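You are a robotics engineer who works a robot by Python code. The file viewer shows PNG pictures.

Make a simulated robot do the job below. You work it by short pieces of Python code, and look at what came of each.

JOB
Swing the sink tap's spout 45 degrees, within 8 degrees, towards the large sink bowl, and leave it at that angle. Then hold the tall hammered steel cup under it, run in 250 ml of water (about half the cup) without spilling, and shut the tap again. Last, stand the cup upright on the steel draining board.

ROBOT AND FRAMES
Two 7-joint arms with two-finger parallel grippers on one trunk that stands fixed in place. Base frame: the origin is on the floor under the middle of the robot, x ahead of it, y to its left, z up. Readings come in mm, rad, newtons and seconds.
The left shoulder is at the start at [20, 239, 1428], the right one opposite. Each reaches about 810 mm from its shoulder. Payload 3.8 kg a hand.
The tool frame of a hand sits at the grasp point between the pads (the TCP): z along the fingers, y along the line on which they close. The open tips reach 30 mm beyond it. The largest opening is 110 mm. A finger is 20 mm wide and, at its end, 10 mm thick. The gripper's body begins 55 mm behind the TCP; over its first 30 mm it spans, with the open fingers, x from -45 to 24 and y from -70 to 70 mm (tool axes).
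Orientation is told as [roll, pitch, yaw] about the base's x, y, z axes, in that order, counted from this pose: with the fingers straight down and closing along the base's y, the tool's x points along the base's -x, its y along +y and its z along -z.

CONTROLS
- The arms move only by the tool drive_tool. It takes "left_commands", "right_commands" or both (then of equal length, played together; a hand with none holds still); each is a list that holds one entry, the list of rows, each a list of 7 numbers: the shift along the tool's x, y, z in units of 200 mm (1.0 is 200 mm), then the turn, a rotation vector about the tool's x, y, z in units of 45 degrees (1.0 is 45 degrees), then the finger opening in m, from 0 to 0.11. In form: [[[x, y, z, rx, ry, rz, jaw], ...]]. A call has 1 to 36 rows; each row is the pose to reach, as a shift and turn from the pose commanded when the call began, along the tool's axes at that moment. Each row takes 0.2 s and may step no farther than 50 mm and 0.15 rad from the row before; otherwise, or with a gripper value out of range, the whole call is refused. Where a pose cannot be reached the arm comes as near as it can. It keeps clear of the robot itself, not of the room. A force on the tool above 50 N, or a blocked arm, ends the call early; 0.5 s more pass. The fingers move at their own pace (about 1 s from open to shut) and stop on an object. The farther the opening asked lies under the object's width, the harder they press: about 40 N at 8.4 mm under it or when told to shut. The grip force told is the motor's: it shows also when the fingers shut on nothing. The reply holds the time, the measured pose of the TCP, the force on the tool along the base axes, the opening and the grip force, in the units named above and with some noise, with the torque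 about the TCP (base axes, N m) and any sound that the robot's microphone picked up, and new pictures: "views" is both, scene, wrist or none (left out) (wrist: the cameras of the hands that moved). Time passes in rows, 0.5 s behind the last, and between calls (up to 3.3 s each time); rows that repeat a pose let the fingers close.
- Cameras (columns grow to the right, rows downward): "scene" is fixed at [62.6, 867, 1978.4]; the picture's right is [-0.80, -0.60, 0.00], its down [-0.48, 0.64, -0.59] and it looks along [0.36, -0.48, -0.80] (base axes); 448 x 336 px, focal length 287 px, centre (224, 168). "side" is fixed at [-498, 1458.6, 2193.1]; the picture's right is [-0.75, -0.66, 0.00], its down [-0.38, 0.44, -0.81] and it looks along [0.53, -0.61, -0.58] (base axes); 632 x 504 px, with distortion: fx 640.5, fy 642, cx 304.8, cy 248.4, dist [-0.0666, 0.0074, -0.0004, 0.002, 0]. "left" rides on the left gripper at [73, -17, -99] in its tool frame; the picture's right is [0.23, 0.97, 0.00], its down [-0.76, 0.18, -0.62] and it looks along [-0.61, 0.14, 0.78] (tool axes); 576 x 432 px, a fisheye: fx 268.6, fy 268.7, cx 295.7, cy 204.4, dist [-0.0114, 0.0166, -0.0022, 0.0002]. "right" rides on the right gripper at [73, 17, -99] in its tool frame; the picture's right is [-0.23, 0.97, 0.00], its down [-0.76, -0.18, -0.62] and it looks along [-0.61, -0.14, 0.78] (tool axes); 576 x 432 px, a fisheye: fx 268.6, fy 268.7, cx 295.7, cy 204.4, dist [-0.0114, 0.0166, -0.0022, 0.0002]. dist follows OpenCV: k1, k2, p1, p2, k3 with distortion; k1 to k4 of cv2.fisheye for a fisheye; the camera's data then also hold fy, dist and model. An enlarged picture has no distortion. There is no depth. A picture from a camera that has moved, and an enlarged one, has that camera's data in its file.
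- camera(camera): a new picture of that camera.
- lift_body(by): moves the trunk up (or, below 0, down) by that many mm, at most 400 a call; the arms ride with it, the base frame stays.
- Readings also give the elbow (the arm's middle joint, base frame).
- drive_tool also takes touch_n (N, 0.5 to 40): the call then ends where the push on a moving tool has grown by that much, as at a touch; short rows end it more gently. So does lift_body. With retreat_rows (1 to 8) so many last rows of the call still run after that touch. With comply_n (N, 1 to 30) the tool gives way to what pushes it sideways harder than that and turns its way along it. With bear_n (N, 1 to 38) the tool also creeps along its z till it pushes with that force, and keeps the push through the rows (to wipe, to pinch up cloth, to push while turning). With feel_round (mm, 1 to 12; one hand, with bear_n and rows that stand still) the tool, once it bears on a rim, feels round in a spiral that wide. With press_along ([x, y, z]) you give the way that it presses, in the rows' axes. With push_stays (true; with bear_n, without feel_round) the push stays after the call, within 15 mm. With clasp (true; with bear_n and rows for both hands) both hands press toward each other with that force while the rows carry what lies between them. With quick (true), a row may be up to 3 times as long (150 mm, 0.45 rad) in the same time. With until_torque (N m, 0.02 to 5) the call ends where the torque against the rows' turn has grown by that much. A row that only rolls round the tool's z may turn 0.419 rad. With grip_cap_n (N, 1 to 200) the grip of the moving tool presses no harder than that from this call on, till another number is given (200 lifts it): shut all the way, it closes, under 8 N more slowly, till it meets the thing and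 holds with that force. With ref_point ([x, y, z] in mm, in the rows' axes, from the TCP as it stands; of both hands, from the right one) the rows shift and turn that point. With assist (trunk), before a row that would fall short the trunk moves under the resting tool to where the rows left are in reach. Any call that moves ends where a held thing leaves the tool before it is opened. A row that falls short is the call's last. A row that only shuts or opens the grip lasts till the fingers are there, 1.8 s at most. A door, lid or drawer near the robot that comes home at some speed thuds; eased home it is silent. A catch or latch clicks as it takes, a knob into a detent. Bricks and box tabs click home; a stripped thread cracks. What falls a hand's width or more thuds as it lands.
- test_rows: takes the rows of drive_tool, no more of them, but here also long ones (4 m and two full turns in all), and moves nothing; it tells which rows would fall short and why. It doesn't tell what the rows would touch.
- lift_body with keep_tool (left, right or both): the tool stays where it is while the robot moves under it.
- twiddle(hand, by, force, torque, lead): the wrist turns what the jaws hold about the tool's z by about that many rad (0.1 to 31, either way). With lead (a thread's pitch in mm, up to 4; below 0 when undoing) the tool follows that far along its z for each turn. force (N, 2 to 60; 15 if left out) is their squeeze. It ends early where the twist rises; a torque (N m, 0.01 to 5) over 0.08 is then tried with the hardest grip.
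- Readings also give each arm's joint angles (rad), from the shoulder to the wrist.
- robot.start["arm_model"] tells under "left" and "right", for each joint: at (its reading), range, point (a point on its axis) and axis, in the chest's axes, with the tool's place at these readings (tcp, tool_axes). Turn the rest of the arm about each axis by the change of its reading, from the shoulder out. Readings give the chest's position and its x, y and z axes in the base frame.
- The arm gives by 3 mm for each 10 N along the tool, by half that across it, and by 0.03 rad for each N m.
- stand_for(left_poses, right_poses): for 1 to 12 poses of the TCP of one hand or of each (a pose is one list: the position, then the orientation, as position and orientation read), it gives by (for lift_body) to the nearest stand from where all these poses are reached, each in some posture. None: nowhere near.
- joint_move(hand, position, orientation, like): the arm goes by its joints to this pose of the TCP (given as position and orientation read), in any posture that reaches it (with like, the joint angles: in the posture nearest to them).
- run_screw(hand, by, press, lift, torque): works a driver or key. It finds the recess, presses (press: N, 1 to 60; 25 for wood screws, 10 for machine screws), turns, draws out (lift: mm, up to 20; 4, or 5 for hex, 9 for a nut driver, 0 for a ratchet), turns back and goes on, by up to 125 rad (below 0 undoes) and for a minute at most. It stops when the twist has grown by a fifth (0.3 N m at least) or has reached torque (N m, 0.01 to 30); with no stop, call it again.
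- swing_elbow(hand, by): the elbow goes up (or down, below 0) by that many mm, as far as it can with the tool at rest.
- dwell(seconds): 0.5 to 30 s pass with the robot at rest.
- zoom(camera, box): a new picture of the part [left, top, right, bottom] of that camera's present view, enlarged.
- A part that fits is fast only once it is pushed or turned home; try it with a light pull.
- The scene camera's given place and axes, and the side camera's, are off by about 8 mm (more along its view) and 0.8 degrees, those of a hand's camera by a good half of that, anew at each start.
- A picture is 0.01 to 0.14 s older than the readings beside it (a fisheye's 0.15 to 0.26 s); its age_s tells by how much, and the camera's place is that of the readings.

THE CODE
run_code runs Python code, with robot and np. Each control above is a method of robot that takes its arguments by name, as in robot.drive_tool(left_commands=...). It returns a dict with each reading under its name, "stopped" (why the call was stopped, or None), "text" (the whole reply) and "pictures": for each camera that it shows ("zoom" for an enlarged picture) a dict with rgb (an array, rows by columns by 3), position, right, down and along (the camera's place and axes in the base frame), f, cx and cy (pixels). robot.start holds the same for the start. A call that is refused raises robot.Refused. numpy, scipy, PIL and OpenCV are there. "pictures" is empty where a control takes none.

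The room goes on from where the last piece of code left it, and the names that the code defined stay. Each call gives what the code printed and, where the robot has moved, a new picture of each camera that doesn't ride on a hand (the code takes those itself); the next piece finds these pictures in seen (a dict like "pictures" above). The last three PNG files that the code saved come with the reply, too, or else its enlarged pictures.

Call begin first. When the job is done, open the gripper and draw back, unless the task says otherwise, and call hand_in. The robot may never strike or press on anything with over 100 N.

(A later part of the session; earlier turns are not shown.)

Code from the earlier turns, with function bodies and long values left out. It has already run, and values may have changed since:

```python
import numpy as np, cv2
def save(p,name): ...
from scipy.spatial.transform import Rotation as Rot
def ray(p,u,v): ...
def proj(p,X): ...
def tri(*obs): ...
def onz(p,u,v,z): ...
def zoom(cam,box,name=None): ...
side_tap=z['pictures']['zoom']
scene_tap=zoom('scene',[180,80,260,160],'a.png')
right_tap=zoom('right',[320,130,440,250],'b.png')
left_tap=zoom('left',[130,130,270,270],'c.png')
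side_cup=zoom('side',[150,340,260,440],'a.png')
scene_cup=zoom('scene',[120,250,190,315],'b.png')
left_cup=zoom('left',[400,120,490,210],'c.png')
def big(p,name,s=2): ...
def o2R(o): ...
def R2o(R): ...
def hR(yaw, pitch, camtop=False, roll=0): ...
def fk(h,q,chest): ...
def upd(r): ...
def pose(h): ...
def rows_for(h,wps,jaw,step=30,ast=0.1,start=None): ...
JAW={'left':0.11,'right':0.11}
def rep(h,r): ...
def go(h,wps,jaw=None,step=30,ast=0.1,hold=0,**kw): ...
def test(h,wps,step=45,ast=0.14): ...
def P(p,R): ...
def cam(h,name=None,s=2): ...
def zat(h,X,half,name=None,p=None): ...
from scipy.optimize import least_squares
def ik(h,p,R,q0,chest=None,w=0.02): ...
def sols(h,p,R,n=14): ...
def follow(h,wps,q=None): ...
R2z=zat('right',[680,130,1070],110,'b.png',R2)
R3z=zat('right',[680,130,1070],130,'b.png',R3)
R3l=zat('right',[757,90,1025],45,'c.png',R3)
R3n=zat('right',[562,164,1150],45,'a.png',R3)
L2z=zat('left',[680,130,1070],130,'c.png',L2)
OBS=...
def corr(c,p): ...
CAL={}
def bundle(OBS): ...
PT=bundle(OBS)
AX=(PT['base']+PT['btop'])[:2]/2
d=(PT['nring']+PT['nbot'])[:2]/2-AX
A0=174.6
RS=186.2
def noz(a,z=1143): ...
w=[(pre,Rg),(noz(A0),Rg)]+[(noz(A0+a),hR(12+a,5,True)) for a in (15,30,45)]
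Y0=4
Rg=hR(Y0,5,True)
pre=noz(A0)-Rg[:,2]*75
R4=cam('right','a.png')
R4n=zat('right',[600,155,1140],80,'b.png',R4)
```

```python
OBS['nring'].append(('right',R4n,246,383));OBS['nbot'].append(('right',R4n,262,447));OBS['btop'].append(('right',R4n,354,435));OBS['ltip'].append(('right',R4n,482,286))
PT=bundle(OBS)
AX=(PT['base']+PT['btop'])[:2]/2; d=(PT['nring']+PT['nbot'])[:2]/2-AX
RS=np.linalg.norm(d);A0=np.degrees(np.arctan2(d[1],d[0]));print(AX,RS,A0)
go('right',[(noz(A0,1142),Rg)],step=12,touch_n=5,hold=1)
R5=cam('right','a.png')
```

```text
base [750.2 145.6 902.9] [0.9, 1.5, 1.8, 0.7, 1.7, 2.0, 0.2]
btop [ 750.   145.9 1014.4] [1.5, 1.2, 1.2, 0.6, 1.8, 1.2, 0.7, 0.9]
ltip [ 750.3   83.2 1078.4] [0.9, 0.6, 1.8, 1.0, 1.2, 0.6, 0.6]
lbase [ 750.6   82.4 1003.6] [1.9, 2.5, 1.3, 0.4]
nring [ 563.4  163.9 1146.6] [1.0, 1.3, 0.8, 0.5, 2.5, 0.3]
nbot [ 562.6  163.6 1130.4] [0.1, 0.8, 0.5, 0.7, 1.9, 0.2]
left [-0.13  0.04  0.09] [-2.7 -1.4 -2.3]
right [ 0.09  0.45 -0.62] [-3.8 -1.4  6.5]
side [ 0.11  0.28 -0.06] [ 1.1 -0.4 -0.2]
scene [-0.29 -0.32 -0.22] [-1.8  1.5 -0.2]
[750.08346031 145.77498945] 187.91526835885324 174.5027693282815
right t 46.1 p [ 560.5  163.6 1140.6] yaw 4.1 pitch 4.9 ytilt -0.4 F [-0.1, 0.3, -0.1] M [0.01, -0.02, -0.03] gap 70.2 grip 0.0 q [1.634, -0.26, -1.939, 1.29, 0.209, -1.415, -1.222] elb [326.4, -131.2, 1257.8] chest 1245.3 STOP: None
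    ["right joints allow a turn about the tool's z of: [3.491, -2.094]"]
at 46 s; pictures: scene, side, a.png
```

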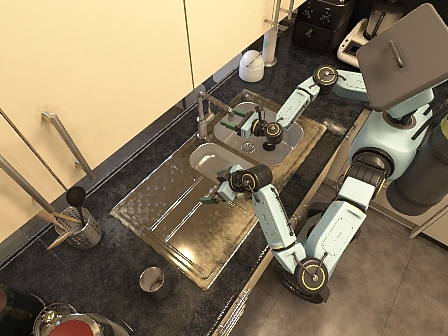

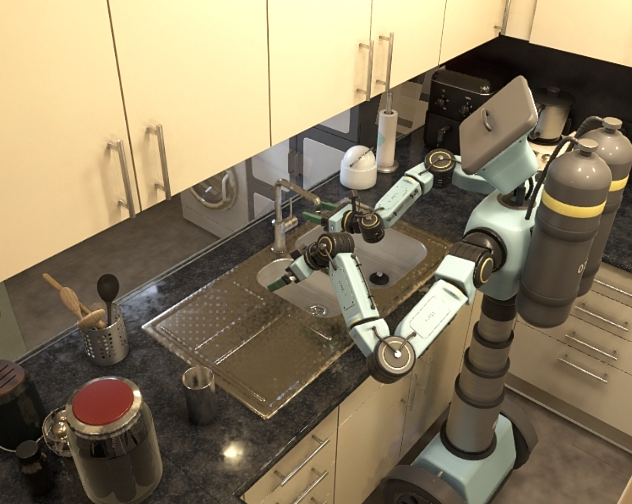

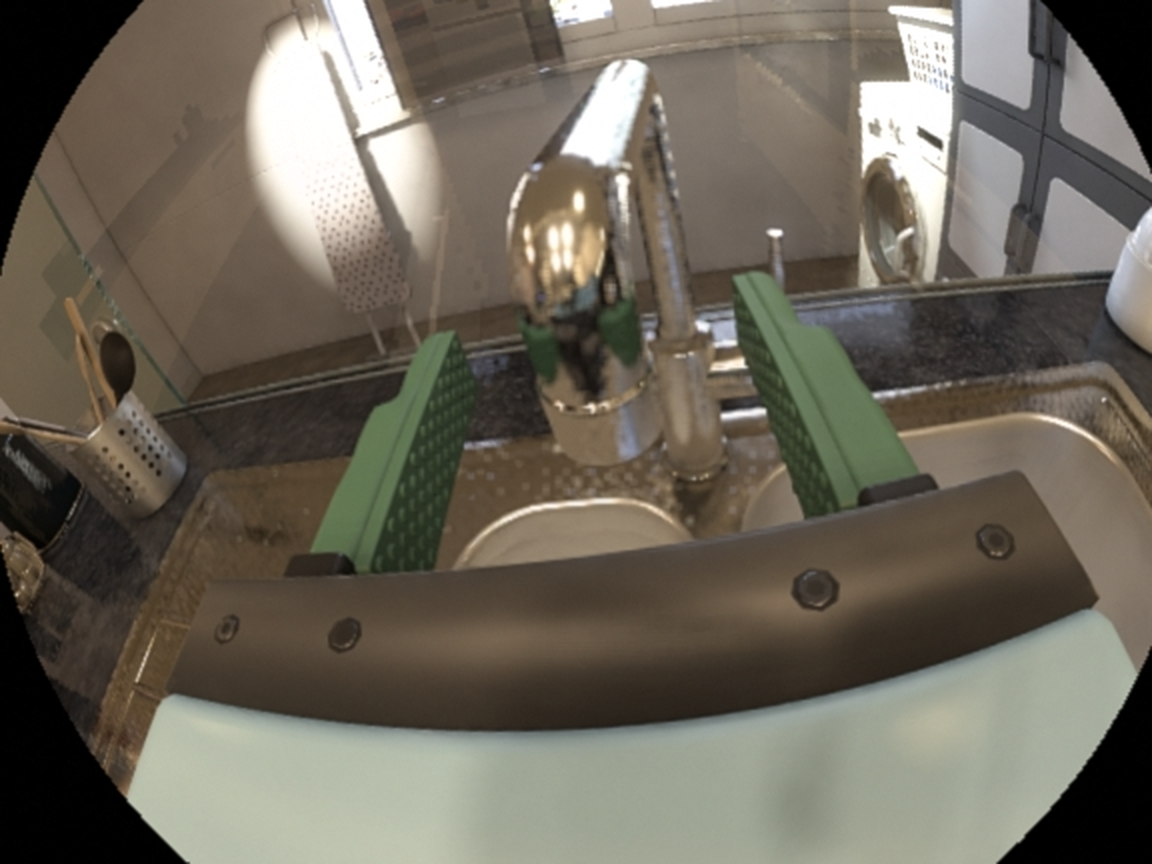

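```python
def grip(h,jaw,n=3,**kw):
    JAW[h]=jaw
    r=upd(robot.drive_tool(**{h+'_commands':[[[0,0,0,0,0,0,jaw]]*n]},**kw)); rep(h,r); print('   mean',r.get(h+'_mean force')); return r
grip('right',0.0,n=6,grip_cap_n=12)
r=go('right',[(noz(A0+a,1141),hR(Y0+a,5,True)) for a in np.arange(1.5,15.1,1.5)],touch_n=20,hold=2)
print(r.get('right_mean force'))
R6=cam('right','a.png')
```

```text
right t 50.7 p [ 560.9  163.2 1140.5] yaw 4.0 pitch 4.9 ytilt -0.4 F [0.5, 0.1, -0.6] M [-0.02, 0.04, 0.01] gap 23.5 grip 12.4 q [1.634, -0.26, -1.939, 1.29, 0.208, -1.415, -1.222] elb [324.8, -129.2, 1255.1] chest 1245.3 STOP: None
    ["right joints allow a turn about the tool's z of: [3.491, -2.094]"]
   mean [-0.03, -0.08, -0.04]
right t 53.3 p [ 561.9  116.6 1141.9] yaw 19.6 pitch 5.3 ytilt 0.2 F [-4.4, 0.3, 0.4] M [0.09, -0.01, 0.06] gap 23.5 grip 11.9 q [1.714, 0.017, -2.002, 1.599, 0.063, -1.173, -1.148] elb [341.6, -217.5, 1280.4] chest 1244.9 STOP: None
    ["right joints allow a turn about the tool's z of: [3.84, -2.443]"]
[-4.91, 0.07, 0.51]
at 53 s; pictures: scene, side, a.png
```

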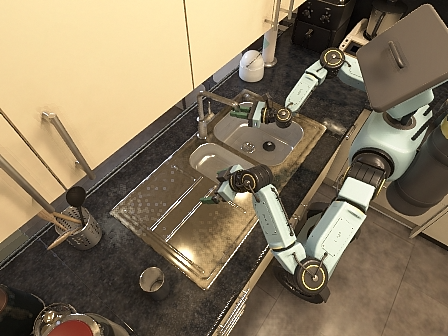

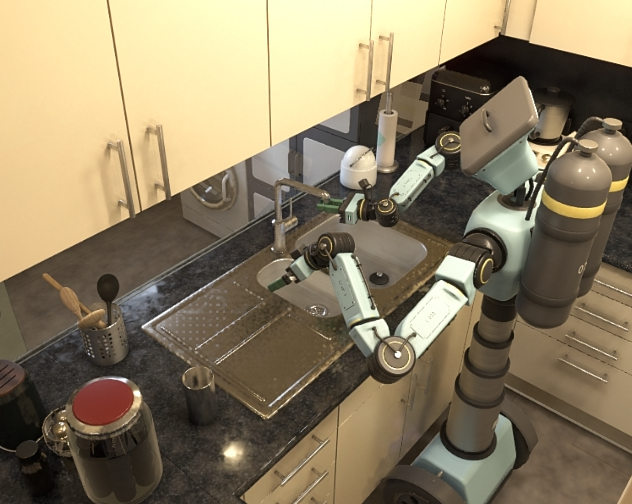

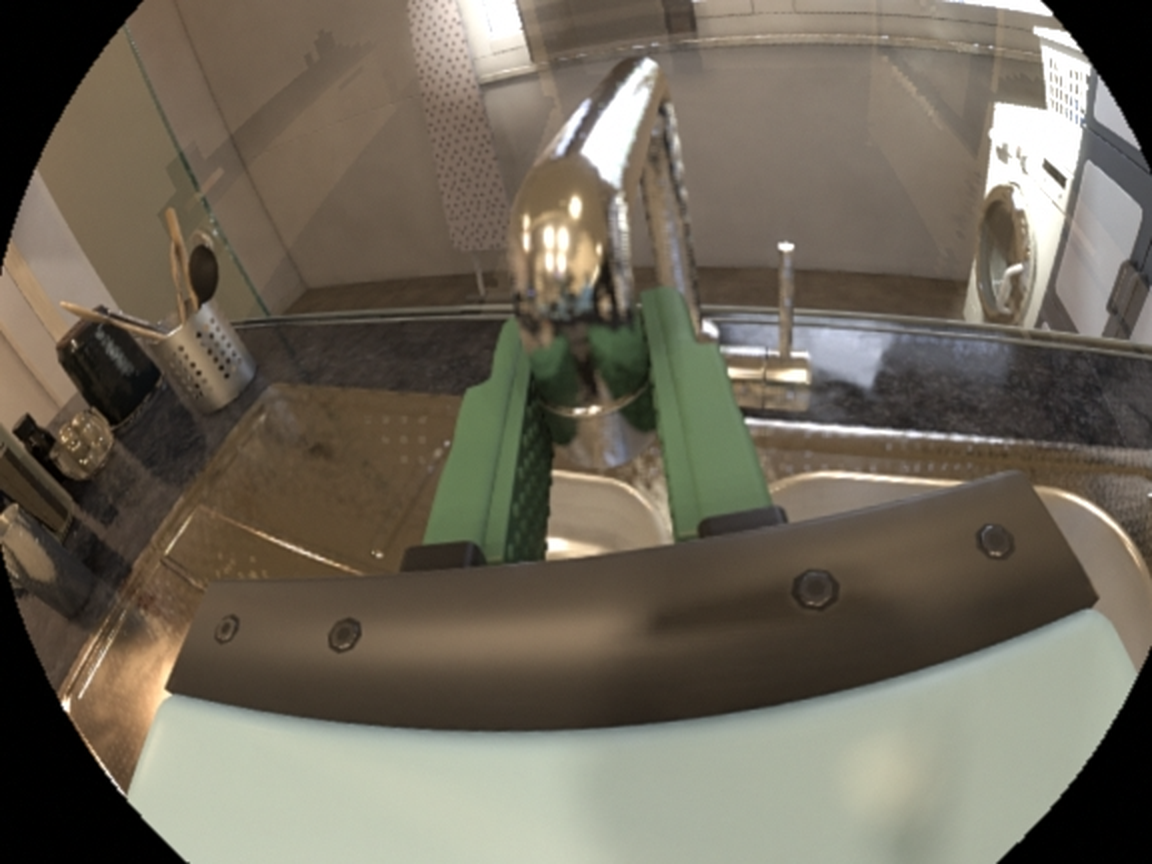

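```python
RS-=2.0
r=go('right',[(noz(A0+a,1141),hR(Y0+a,5,True)) for a in np.arange(16.5,45.1,1.5)],touch_n=20,hold=2)
print(r.get('right_mean force'))
p,R=pose('right'); d=p[:2]-AX; print('angle',np.degrees(np.arctan2(d[1],d[0]))%360-A0,np.linalg.norm(d))
R7=cam('right','a.png')
```

```text
right t 58.0 p [ 606.5   25.4 1141.5] yaw 49.0 pitch 4.7 ytilt 0.1 F [-5.9, -1.3, -1.1] M [-0.05, 0.02, -0.04] gap 23.5 grip 12.6 q [1.581, 0.456, -1.854, 1.541, -0.675, -0.297, -0.836] elb [321.5, -354.5, 1237.5] chest 1242.5 STOP: None
    ["right joints allow a turn about the tool's z of: [6.283, -2.967]"]
[-6.74, -1.88, -1.01]
angle 45.47243761239997 187.36688117139414
at 58 s; pictures: scene, side, a.png
```

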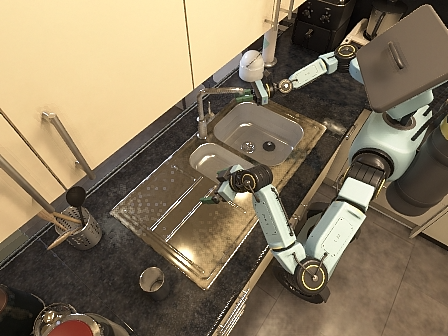

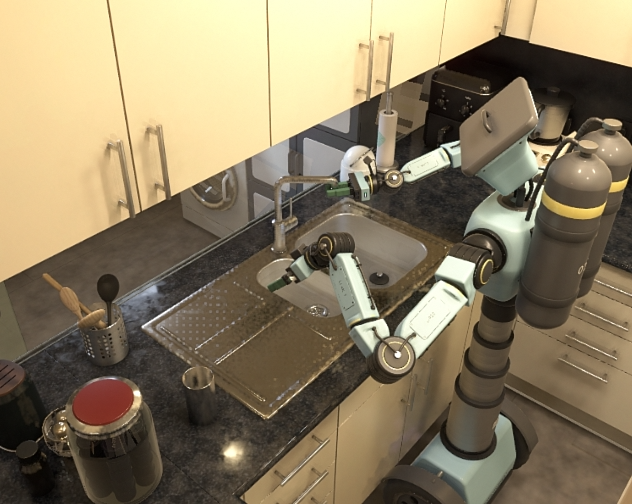

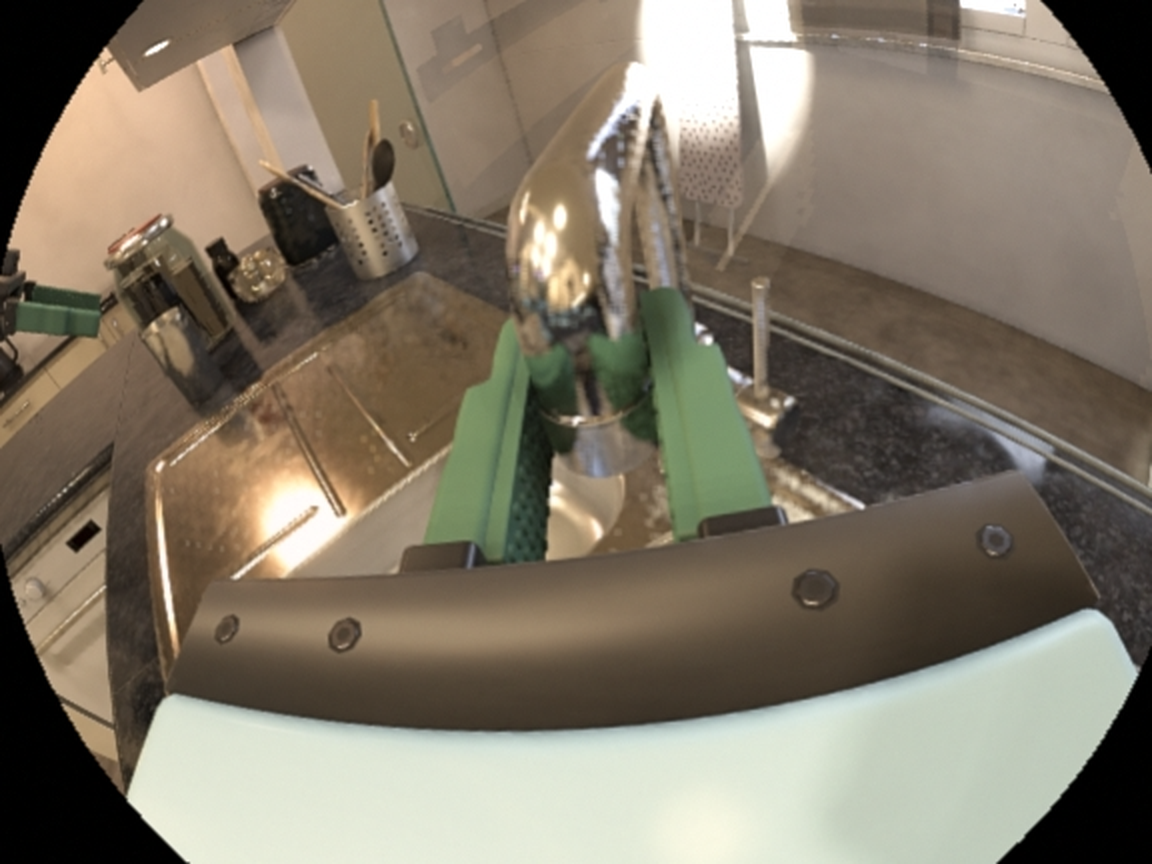

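```python
grip('right',0.07,n=4)
p,R=pose('right')
go('right',[(p-R[:,2]*90,R)],step=20,hold=1)
R8=cam('right')
R8n=zat('right',[620,40,1130],80,'a.png',R8)
side_tap2=zoom('side',[240,150,380,270],'b.png')
scene_tap2=zoom('scene',[180,70,270,150],'c.png')
```

```text
right t 60.2 p [ 606.5   25.5 1141.4] yaw 49.0 pitch 4.7 ytilt 0.1 F [0.4, 0.3, 0.0] M [-0.02, -0.01, 0.01] gap 70.3 grip 0.1 q [1.585, 0.457, -1.855, 1.545, -0.674, -0.298, -0.838] elb [319.4, -355.4, 1236.8] chest 1243.2 STOP: None
    ["right joints allow a turn about the tool's z of: [6.283, -2.967]"]
   mean [0.07, -0.14, 0.0]
right t 61.8 p [ 552.4  -41.7 1148.1] yaw 48.4 pitch 4.7 ytilt 0.1 F [-0.5, -0.4, 0.4] M [0.0, 0.0, -0.04] gap 70.3 grip 0.0 q [1.653, 0.716, -1.922, 1.864, -0.642, -0.365, -0.901] elb [279.8, -426.6, 1251.4] chest 1243.2 STOP: None
    ["right joints allow a turn about the tool's z of: [6.283, -2.793]"]
at 62 s; pictures: scene, side, a.png, b.png, c.png
```

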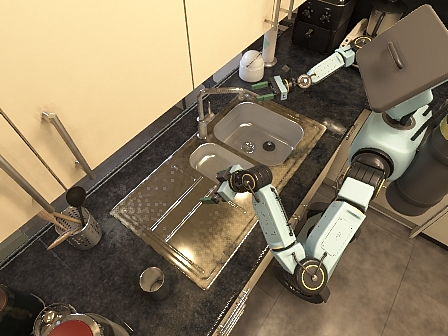

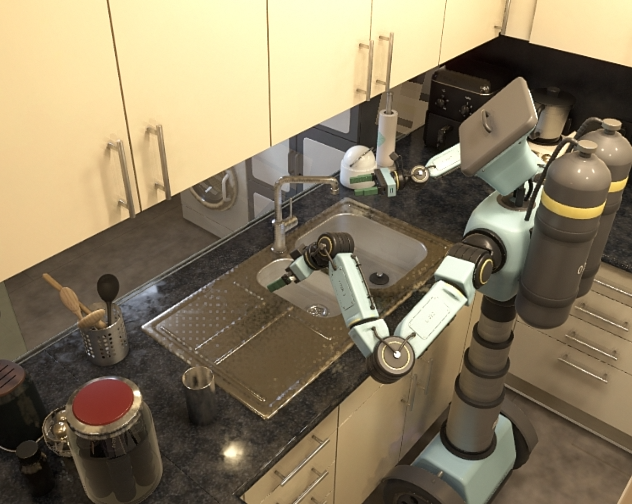

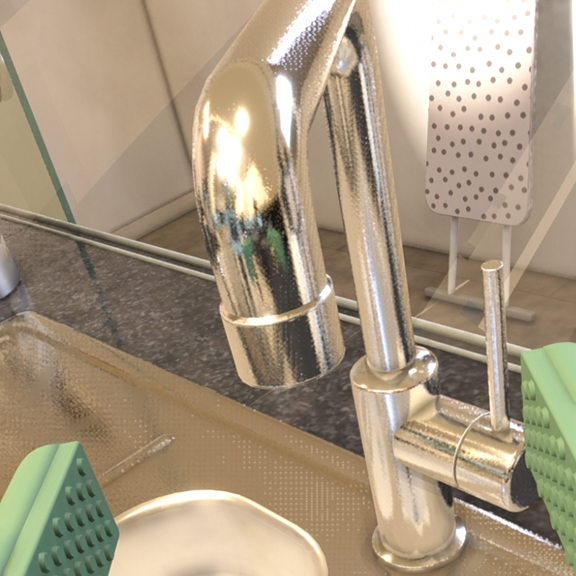

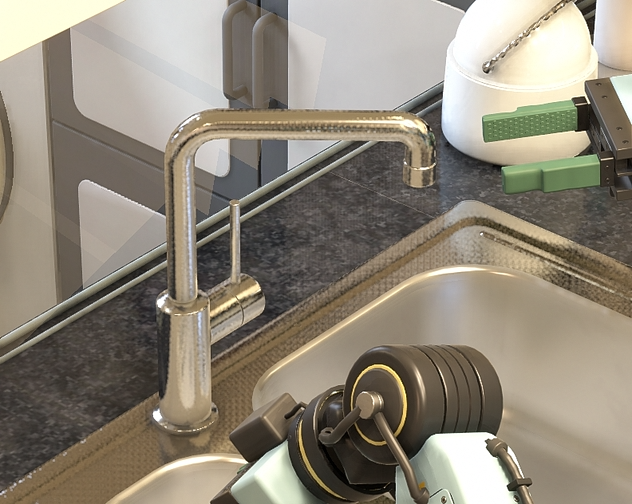

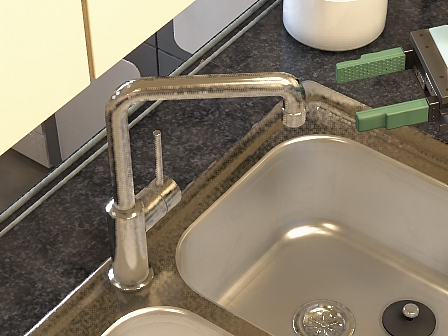

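```python
OBS['nring2']=[('right',R8n,276,299),('side',side_tap2,420,162),('scene',scene_tap2,294,108)]
OBS['nbot2']=[('right',R8n,292,363),('side',side_tap2,420,179),('scene',scene_tap2,294,120)]
OBS['btop'].append(('right',R8n,394,371));OBS['ltip'].append(('right',R8n,492,264));OBS['base'].append(('right',R8n,419,538));OBS['lbase'].append(('right',R8n,500,428))
OBS['cup']=[('side',side_cup,283,189),('scene',scene_cup,208,153),('left',left_cup,269,366)]
PT=bundle(OBS)
AX=(PT['base']+PT['btop'])[:2]/2
for a,b in(('nring','nbot'),('nring2','nbot2')):
    d=(PT[a]+PT[b])[:2]/2-AX; print(np.linalg.norm(d),np.degrees(np.arctan2(d[1],d[0]))%360)
Rp=hR(56,45)
w=[([350,680,1130],hR(50,55)),(PT['cup']-Rp[:,2]*75,Rp),(PT['cup']-[0,0,22],Rp)]
follow('left',w);test('left',w)
```

```text
base [749.4 145.5 903.1] [1.2, 1.9, 1.7, 0.6, 1.5, 2.6, 0.3, 1.0]
btop [ 749.4  145.8 1014.5] [1.8, 1.3, 1.2, 0.5, 1.7, 1.7, 0.7, 0.9, 0.9]
ltip [ 749.8   83.2 1078.6] [1.0, 1.0, 1.7, 1.1, 1.2, 0.9, 0.6, 0.8]
lbase [ 749.2   82.4 1003.6] [1.3, 2.4, 1.7, 1.2, 1.3]
nring [ 563.4  163.8 1146.5] [0.8, 1.4, 0.8, 0.5, 2.2, 0.3]
nbot [ 562.6  163.4 1130.4] [0.2, 0.8, 0.5, 0.7, 1.6, 0.1]
nring2 [ 605.6   27.5 1146.9] [0.0, 0.7, 0.5]
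nbot2 [ 605.3   26.9 1131. ] [0.0, 0.4, 0.3]
cup [ 402.8  809.2 1036.7] [0.5, 0.7, 0.5]
left [-0.08  0.04  0.04] [-2.9 -1.3 -2.1]
right [ 0.14  0.43 -0.63] [-3.5 -1.2  6.8]
side [ 0.11  0.31 -0.  ] [ 0.5 -0.6 -0.6]
scene [-0.35 -0.32  0.15] [-3.   0.6  1.8]
187.27010832202717 174.5000344000943
186.4147582444479 219.450328800075
[ 350.  680. 1130.] [-0.22  1.21  0.73  1.74  0.84 -1.63  0.67] err 0.0 elb [  20.  548. 1146.] wr [ 280.  597. 1286.]
[ 373.16016719  765.19557723 1089.73343114] [-0.17  1.23  0.53  1.47  0.69 -1.25  0.7 ] err 0.0 elb [  29.  548. 1148.] wr [ 298.  654. 1224.]
[ 402.81584925  809.16193394 1014.70042255] [ 0.23  1.18  0.09  1.09  0.67 -0.99  0.61] err 0.0 elb [  75.  538. 1134.] wr [ 328.  698. 1149.]
12 every row is in reach
at 62 s; pictures: scene, side
```

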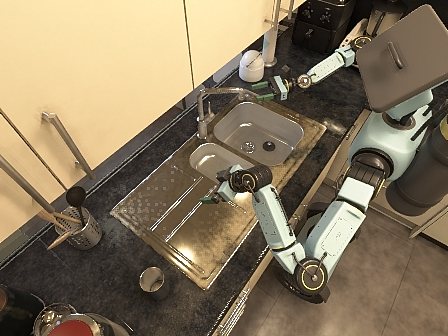

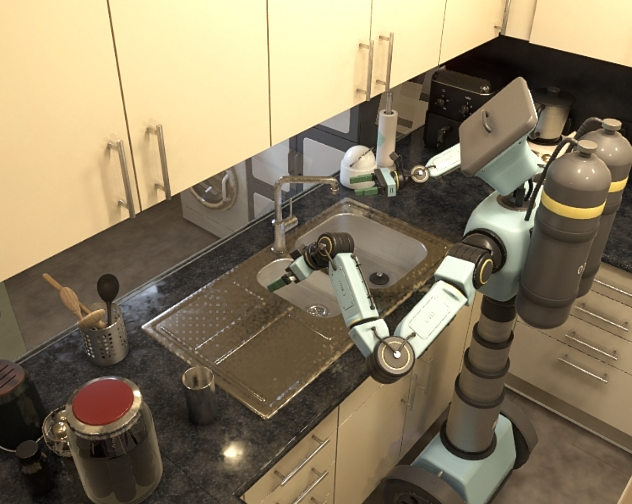

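```python
go('left',[([350,680,1130],hR(50,60))],step=30,hold=1)
L3=cam('left'); L3z=zat('left',[403,809,980],75,'a.png',L3)
go('left',[(PT['cup']-Rp[:,2]*85,Rp)],step=25,hold=1)
L4=cam('left','b.png'); L4z=zat('left',[403,809,980],130,'c.png',L4)
```

```text
left t 63.8 p [ 351.4  680.7 1130.9] yaw 50.6 pitch 59.9 ytilt 0.4 F [-0.8, 0.3, 0.6] M [0.01, -0.02, -0.01] gap 109.9 grip 0.1 q [-0.202, 1.279, 0.688, 1.672, 0.935, -1.662, 0.667] elb [28.3, 554.1, 1162.9] chest 1242.3 STOP: None
    ["left joints allow a turn about the tool's z of: [3.665, -2.793]"]
left t 65.2 p [ 369.   757.7 1098.9] yaw 56.0 pitch 45.3 ytilt -0.0 F [-0.5, 1.3, 0.6] M [-0.01, -0.02, 0.03] gap 109.9 grip 0.0 q [-0.187, 1.222, 0.586, 1.511, 0.686, -1.304, 0.695] elb [26.9, 545.4, 1146.0] chest 1242.3 STOP: None
    ["left joints allow a turn about the tool's z of: [3.84, -6.283]"]
at 65 s; pictures: scene, side, a.png, b.png, c.png
```

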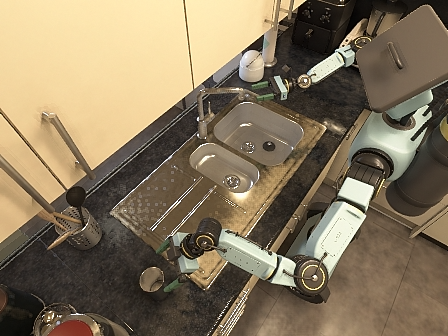

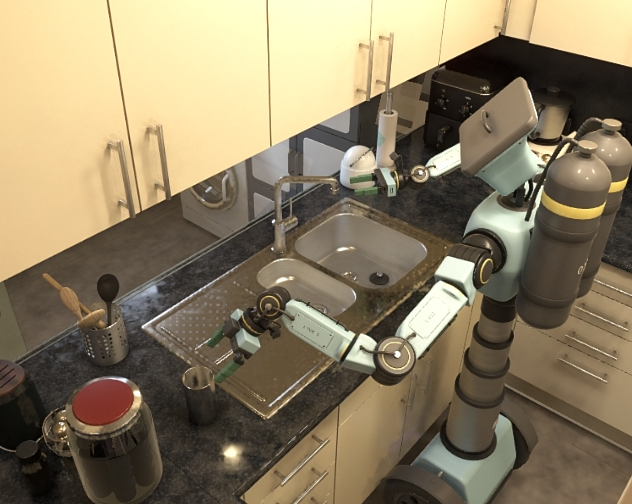

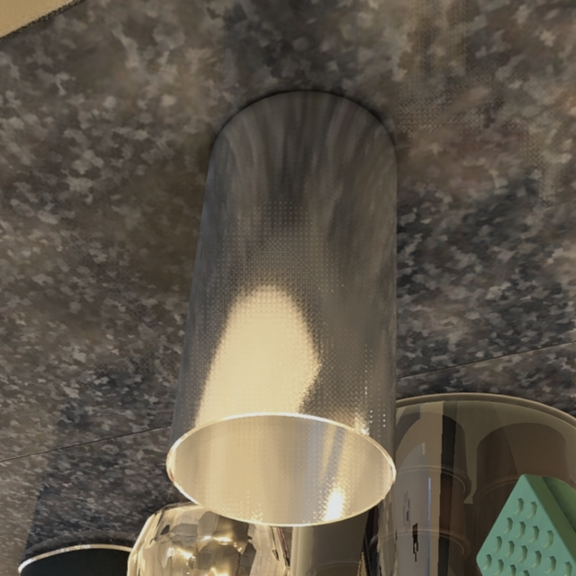

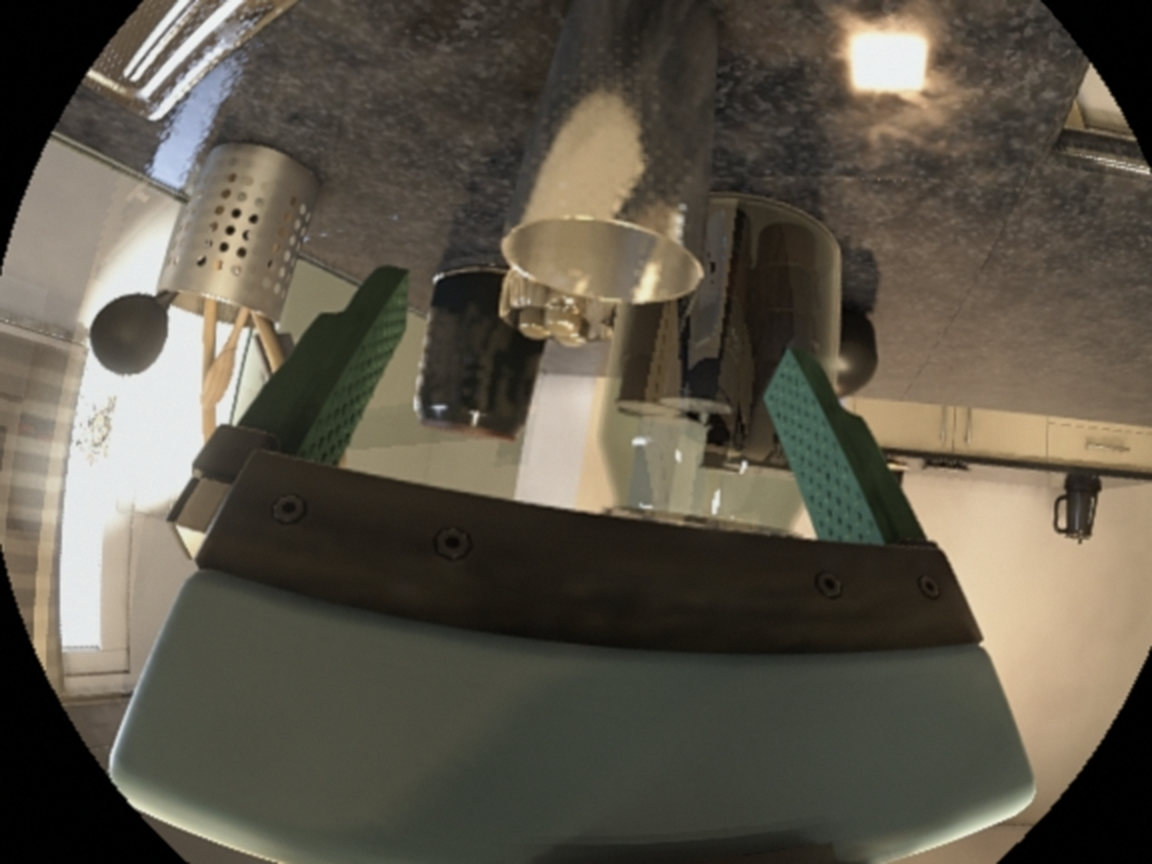

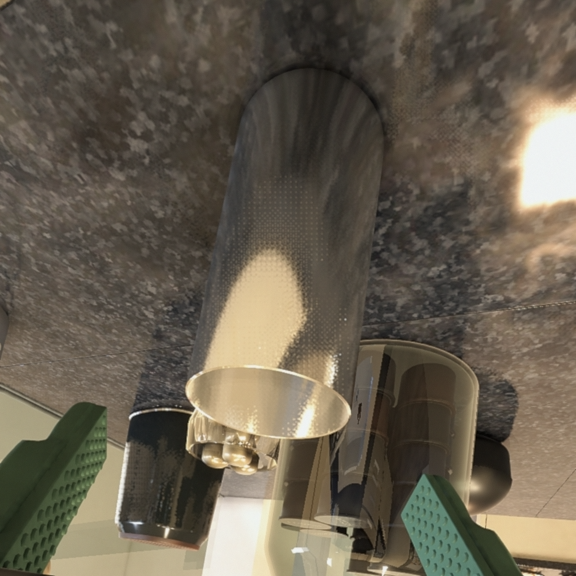

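```python
def fitcirc(obs,x0):
    def f(x):
        res=[]
        for c,p,pts in obs:
            pc=corr(c,p)
            for u,v in pts:
                t=np.linspace(0,2*np.pi,720); C=np.c_[x[0]+x[3]*np.cos(t),x[1]+x[3]*np.sin(t),np.full(720,x[2])]
                o,d=ray(pc,u,v); res.append(np.min(np.linalg.norm(np.cross(C-o,d),axis=1)))
        return res
    s=least_squares(f,x0,diff_step=1e-4); return s.x.round(1),np.round(s.fun,1)
rim=[('left',L3z,[(167,461),(396,477),(270,413),(293,525),(200,426),(350,429),(215,510),(360,515)]),('left',L4z,[(186,392),(351,413),(255,366),(290,438),(215,421),(320,385)]),('side',side_cup,[(204,207),(361,178),(298,131),(266,247)]),('scene',scene_cup,[(145,160),(270,140),(222,89),(195,217)])]
print(fitcirc(rim,[403,809,1036,36]))
foot=[('left',L3z,[(215,140),(245,107),(305,90),(360,103),(394,140)]),('left',L4z,[(245,110),(275,77),(315,68),(355,82),(381,120)]),('side',side_cup,[(240,408),(295,429),(345,419),(376,385)])]
print(fitcirc(foot,[403,809,902,35]))
```

```text
(array([ 400.8,  809.8, 1039.2,   37.7]), array([1.8, 1.4, 0.1, 0.4, 0.6, 0.2, 1.5, 0.8, 0.5, 0.8, 0.5, 0.8, 0.1,
       0.6, 1. , 0.1, 0.3, 0.1, 0.5, 0.1, 1.4, 1.3]))
(array([400.9, 811.3, 905.4,  37.4]), array([1.2, 0.5, 0.1, 0.4, 0.4, 0.7, 0.7, 0.3, 0.1, 1.6, 0.5, 0.9, 0.7,
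       0.5]))
at 65 s; pictures: none, as the robot has not moved
```

```python
CUP=np.array([401,810.3,1039.])
G=CUP-[0,0,22]
go('left',[(G-Rp[:,2]*70,Rp),(G,Rp)],step=10,touch_n=4,hold=2)
go('left',[(G,Rp)],hold=1)
L5=cam('left','a.png')
sc=zoom('side',[150,320,280,440],'b.png')
```

```text
left t 70.0 p [ 400.8  813.8 1016.5] yaw 55.9 pitch 44.7 ytilt -0.2 F [-0.3, 0.6, -0.8] M [-0.01, 0.0, -0.03] gap 109.9 grip 0.0 q [0.208, 1.208, 0.075, 1.086, 0.7, -0.969, 0.614] elb [70.1, 539.5, 1140.0] chest 1243.0 STOP: None
    ["left joints allow a turn about the tool's z of: [3.84, -4.189]"]
left t 70.5 p [ 398.9  809.2 1017.8] yaw 55.7 pitch 44.8 ytilt -0.3 F [0.6, -1.1, 0.0] M [-0.01, -0.04, -0.03] gap 109.9 grip 0.0 q [0.18, 1.211, 0.089, 1.11, 0.696, -0.976, 0.635] elb [66.7, 539.6, 1135.8] chest 1243.0 STOP: None
    ["left joints allow a turn about the tool's z of: [3.84, -4.189]"]
at 71 s; pictures: scene, side, a.png, b.png
```

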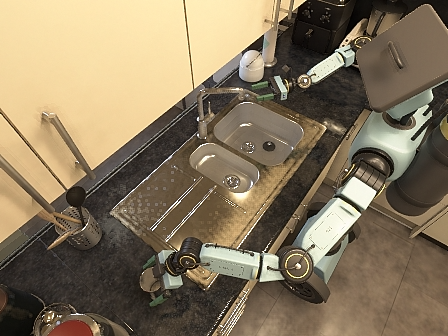

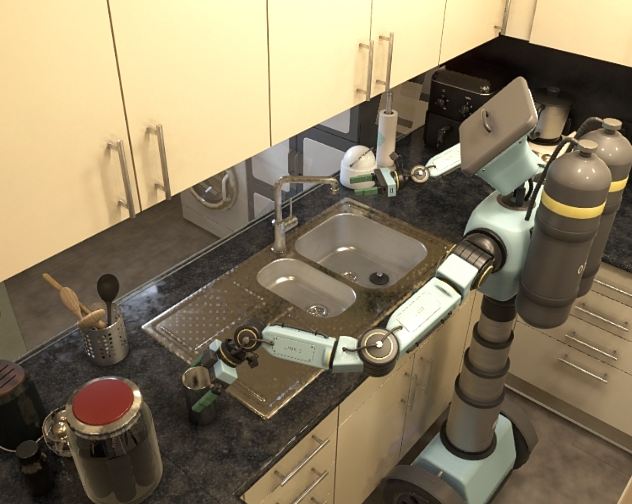

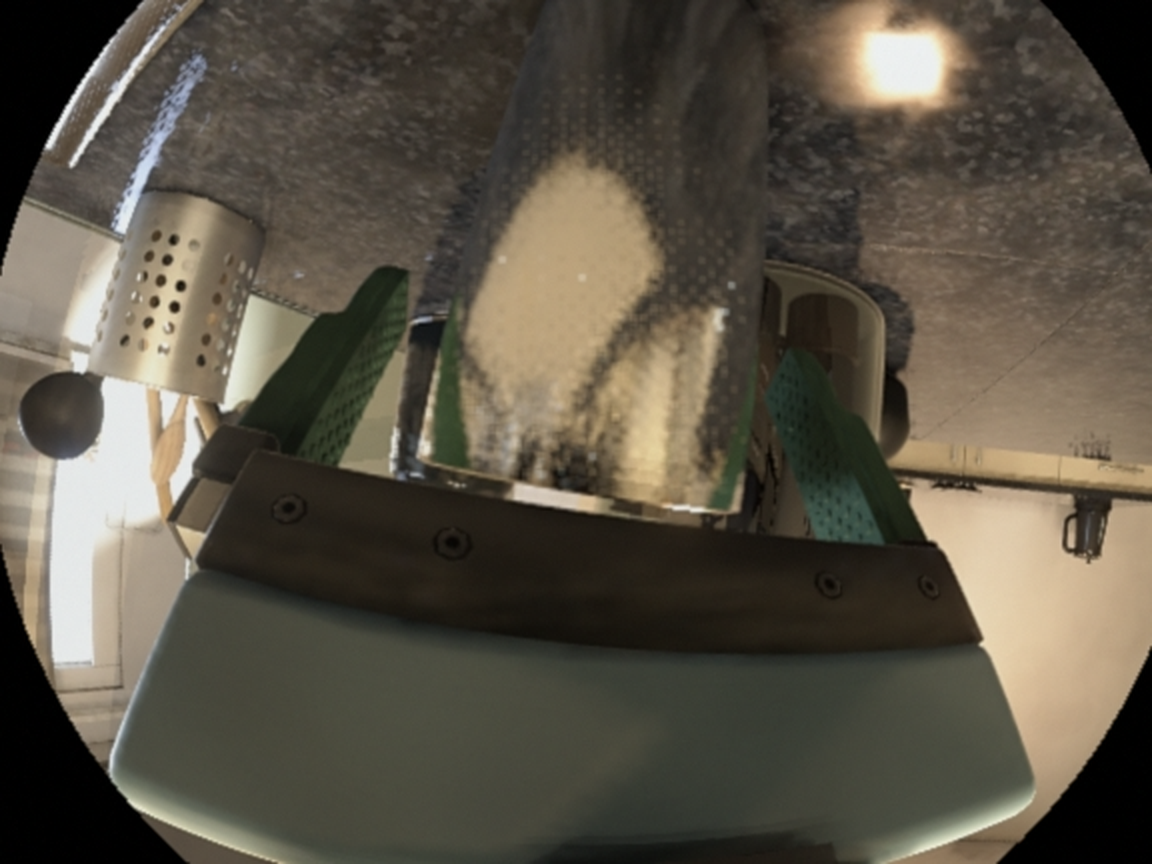

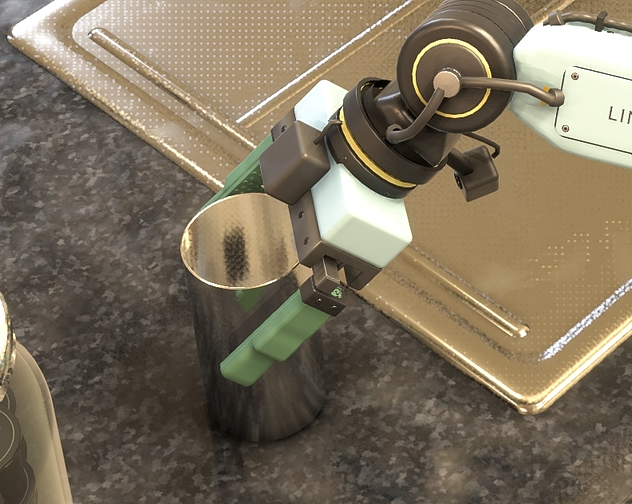

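```python
grip('left',0.0,n=6,grip_cap_n=30)
pL,RL=pose('left'); print(pL)
go('left',[(pL+[0,0,20],RL),(pL+[-10,-30,80],RL)],step=15,hold=2)
r=upd(robot.dwell(seconds=5)); print(r['left_mean force'],r['left_finger_gap'])
L6=cam('left','a.png')
sc=zoom('side',[150,300,280,440],'b.png')
```

```text
left t 73.1 p [ 400.8  809.1 1017.8] yaw 56.3 pitch 44.9 ytilt 0.4 F [0.6, 0.8, 2.5] M [0.06, 0.04, -0.01] gap 74.5 grip 27.6 q [0.192, 1.211, 0.079, 1.108, 0.691, -0.983, 0.632] elb [69.0, 542.7, 1141.3] chest 1243.0 STOP: None
    ["left joints allow a turn about the tool's z of: [3.84, -4.189]"]
   mean [0.28, -0.06, 0.78]
[ 400.8  809.1 1017.8]
left t 75.1 p [ 389.7  776.7 1096.8] yaw 56.3 pitch 45.1 ytilt 0.3 F [0.9, 0.2, -0.8] M [-0.04, 0.03, 0.01] gap 74.4 grip 27.5 q [-0.052, 1.318, 0.363, 1.37, 0.75, -1.201, 0.716] elb [45.9, 552.7, 1168.2] chest 1241.9 STOP: None
    ["left joints allow a turn about the tool's z of: [3.84, -4.189]"]
[0.08, -0.12, -1.51] 74.4
at 80 s; pictures: scene, side, a.png, b.png
```

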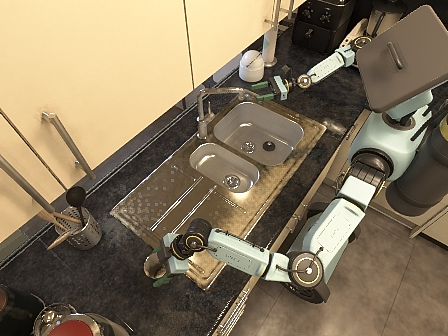

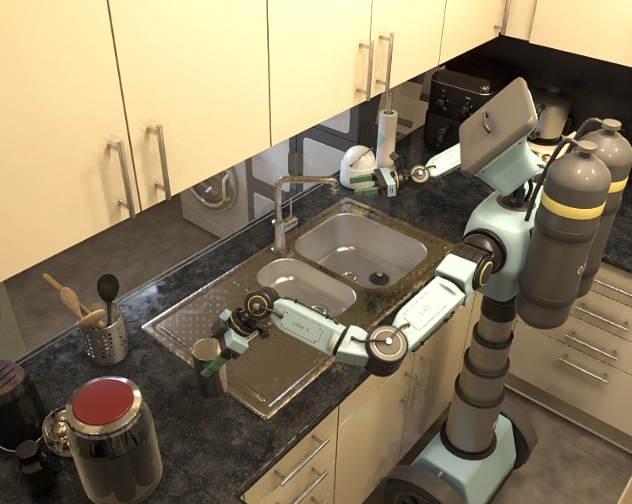

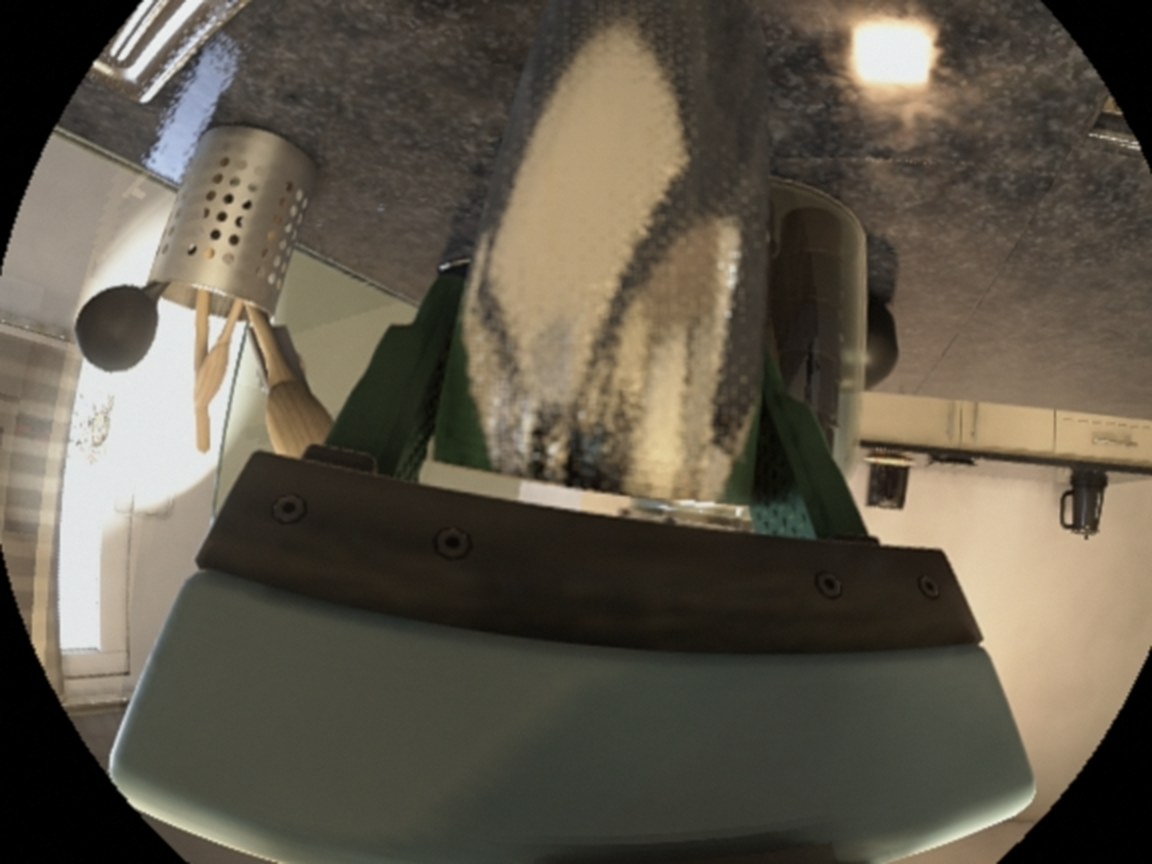

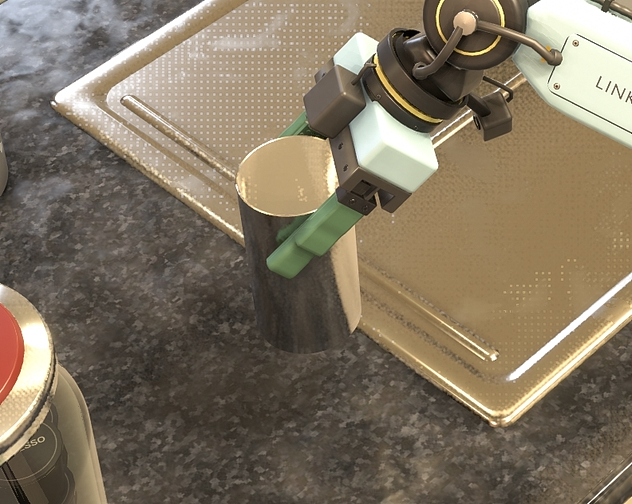

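```python
HL=np.array([430,50,1110.]); RHL=hR(-75,45)
HR=HL+[0,0,22-78]; RHR=hR(80,10,True)
NZ=(PT['nring2']+PT['nbot2'])/2
wl=[([420,560,1110],hR(25,45)),([440,300,1110],hR(-30,45)),(HL,RHL)]
q=follow('left',wl); test('left',wl)
wr=[([480,-90,1110],hR(60,8,True)),(HR-RHR[:,2]*130,RHR),(HR,RHR),([520,20,1000],hR(55,10,True)),([NZ[0],NZ[1],962],hR(40,10,True))]
follow('right',wr); test('right',wr)
```

```text
[ 420.  560. 1110.] [-0.2   1.18  0.51  2.01  0.85 -1.35  0.63] err 0.0 elb [  25.  543. 1130.] wr [ 298.  503. 1244.]
[ 440.  300. 1110.] [ 0.41  1.13 -0.18  2.22  1.22 -1.24  0.21] err 0.0 elb [ 103.  529. 1123.] wr [ 324.  367. 1244.]
[ 430.   50. 1110.] [ 0.88  0.52 -0.68  2.02  1.31 -1.44 -0.18] err 0.0 elb [ 257.  384. 1075.] wr [ 395.  180. 1244.]
18 every row is in reach
[ 480.  -90. 1110.] [ 1.28  0.99 -1.55  2.02 -0.96  0.01 -0.86] err 0.0 elb [ 213. -492. 1184.] wr [ 386. -253. 1136.]
[ 407.76869068  -76.08002035 1076.5742631 ] [ 0.9   0.98 -1.18  2.02 -0.79  0.45 -1.22] err 0.0 elb [ 185. -491. 1124.] wr [ 375. -260. 1110.]
[ 430.   50. 1054.] [ 1.1   0.62 -1.47  1.85 -0.98  0.21 -1.02] err 0.0 elb [ 270. -403. 1118.] wr [ 398. -134. 1087.]
[ 520.   20. 1000.] [ 1.21  0.56 -1.75  1.69 -0.86 -0.28 -1.01] err 0.0 elb [ 289. -385. 1136.] wr [ 413. -133. 1033.]
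[605.4495587   27.20604582 962.        ] [ 1.17  0.34 -1.74  1.32 -0.78 -0.41 -1.01] err 0.0 elb [ 306. -319. 1114.] wr [462. -93. 995.]
16 every row is in reach
at 80 s; pictures: scene, side
```

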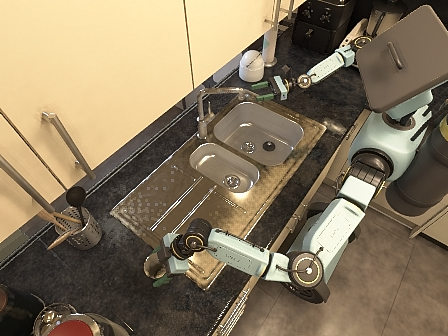

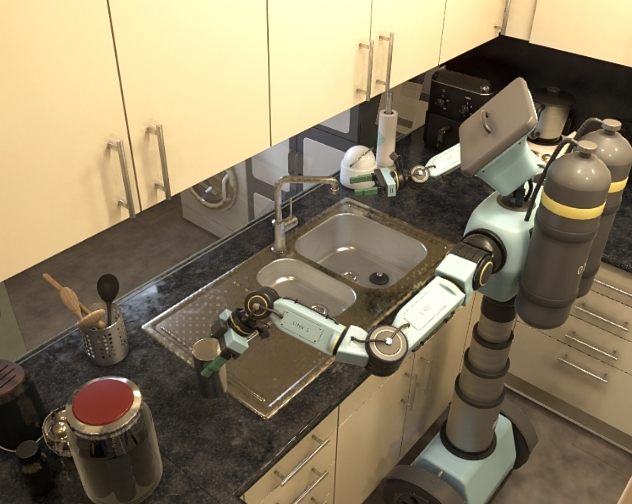

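```python
RHR=hR(72,10,True)
go('right',[([480,-90,1110],hR(60,8,True)),(HR-RHR[:,2]*130,RHR)],jaw=0.11,step=25,ast=0.08,hold=1)
go('left',wl,step=28,ast=0.085,hold=1)
R9=cam('right','a.png'); R9z=zat('right',HL-[0,0,40],130,'b.png',R9)
sc=zoom('side',[270,160,430,320],'c.png')
```

```text
right t 82.2 p [ 390.5  -71.5 1078.8] yaw 72.2 pitch 10.1 ytilt 0.0 F [-0.6, 0.0, 0.2] M [-0.02, -0.05, -0.03] gap 110.2 grip 0.0 q [1.019, 1.051, -1.382, 2.185, -1.0, 0.162, -0.977] elb [182.3, -504.8, 1148.9] chest 1242.0 STOP: None
    ["right joints allow a turn about the tool's z of: [6.109, -2.269]"]
left t 88.8 p [ 430.5   50.6 1110.6] yaw -75.0 pitch 44.8 ytilt 0.3 F [-0.3, -0.2, -1.8] M [0.03, 0.0, -0.01] gap 74.5 grip 27.9 q [0.908, 0.559, -0.721, 2.025, 1.339, -1.398, -0.178] elb [258.9, 393.5, 1085.9] chest 1243.3 STOP: None
    ["left joints allow a turn about the tool's z of: [2.793, -3.316]"]
at 89 s; pictures: scene, side, a.png, b.png, c.png
```

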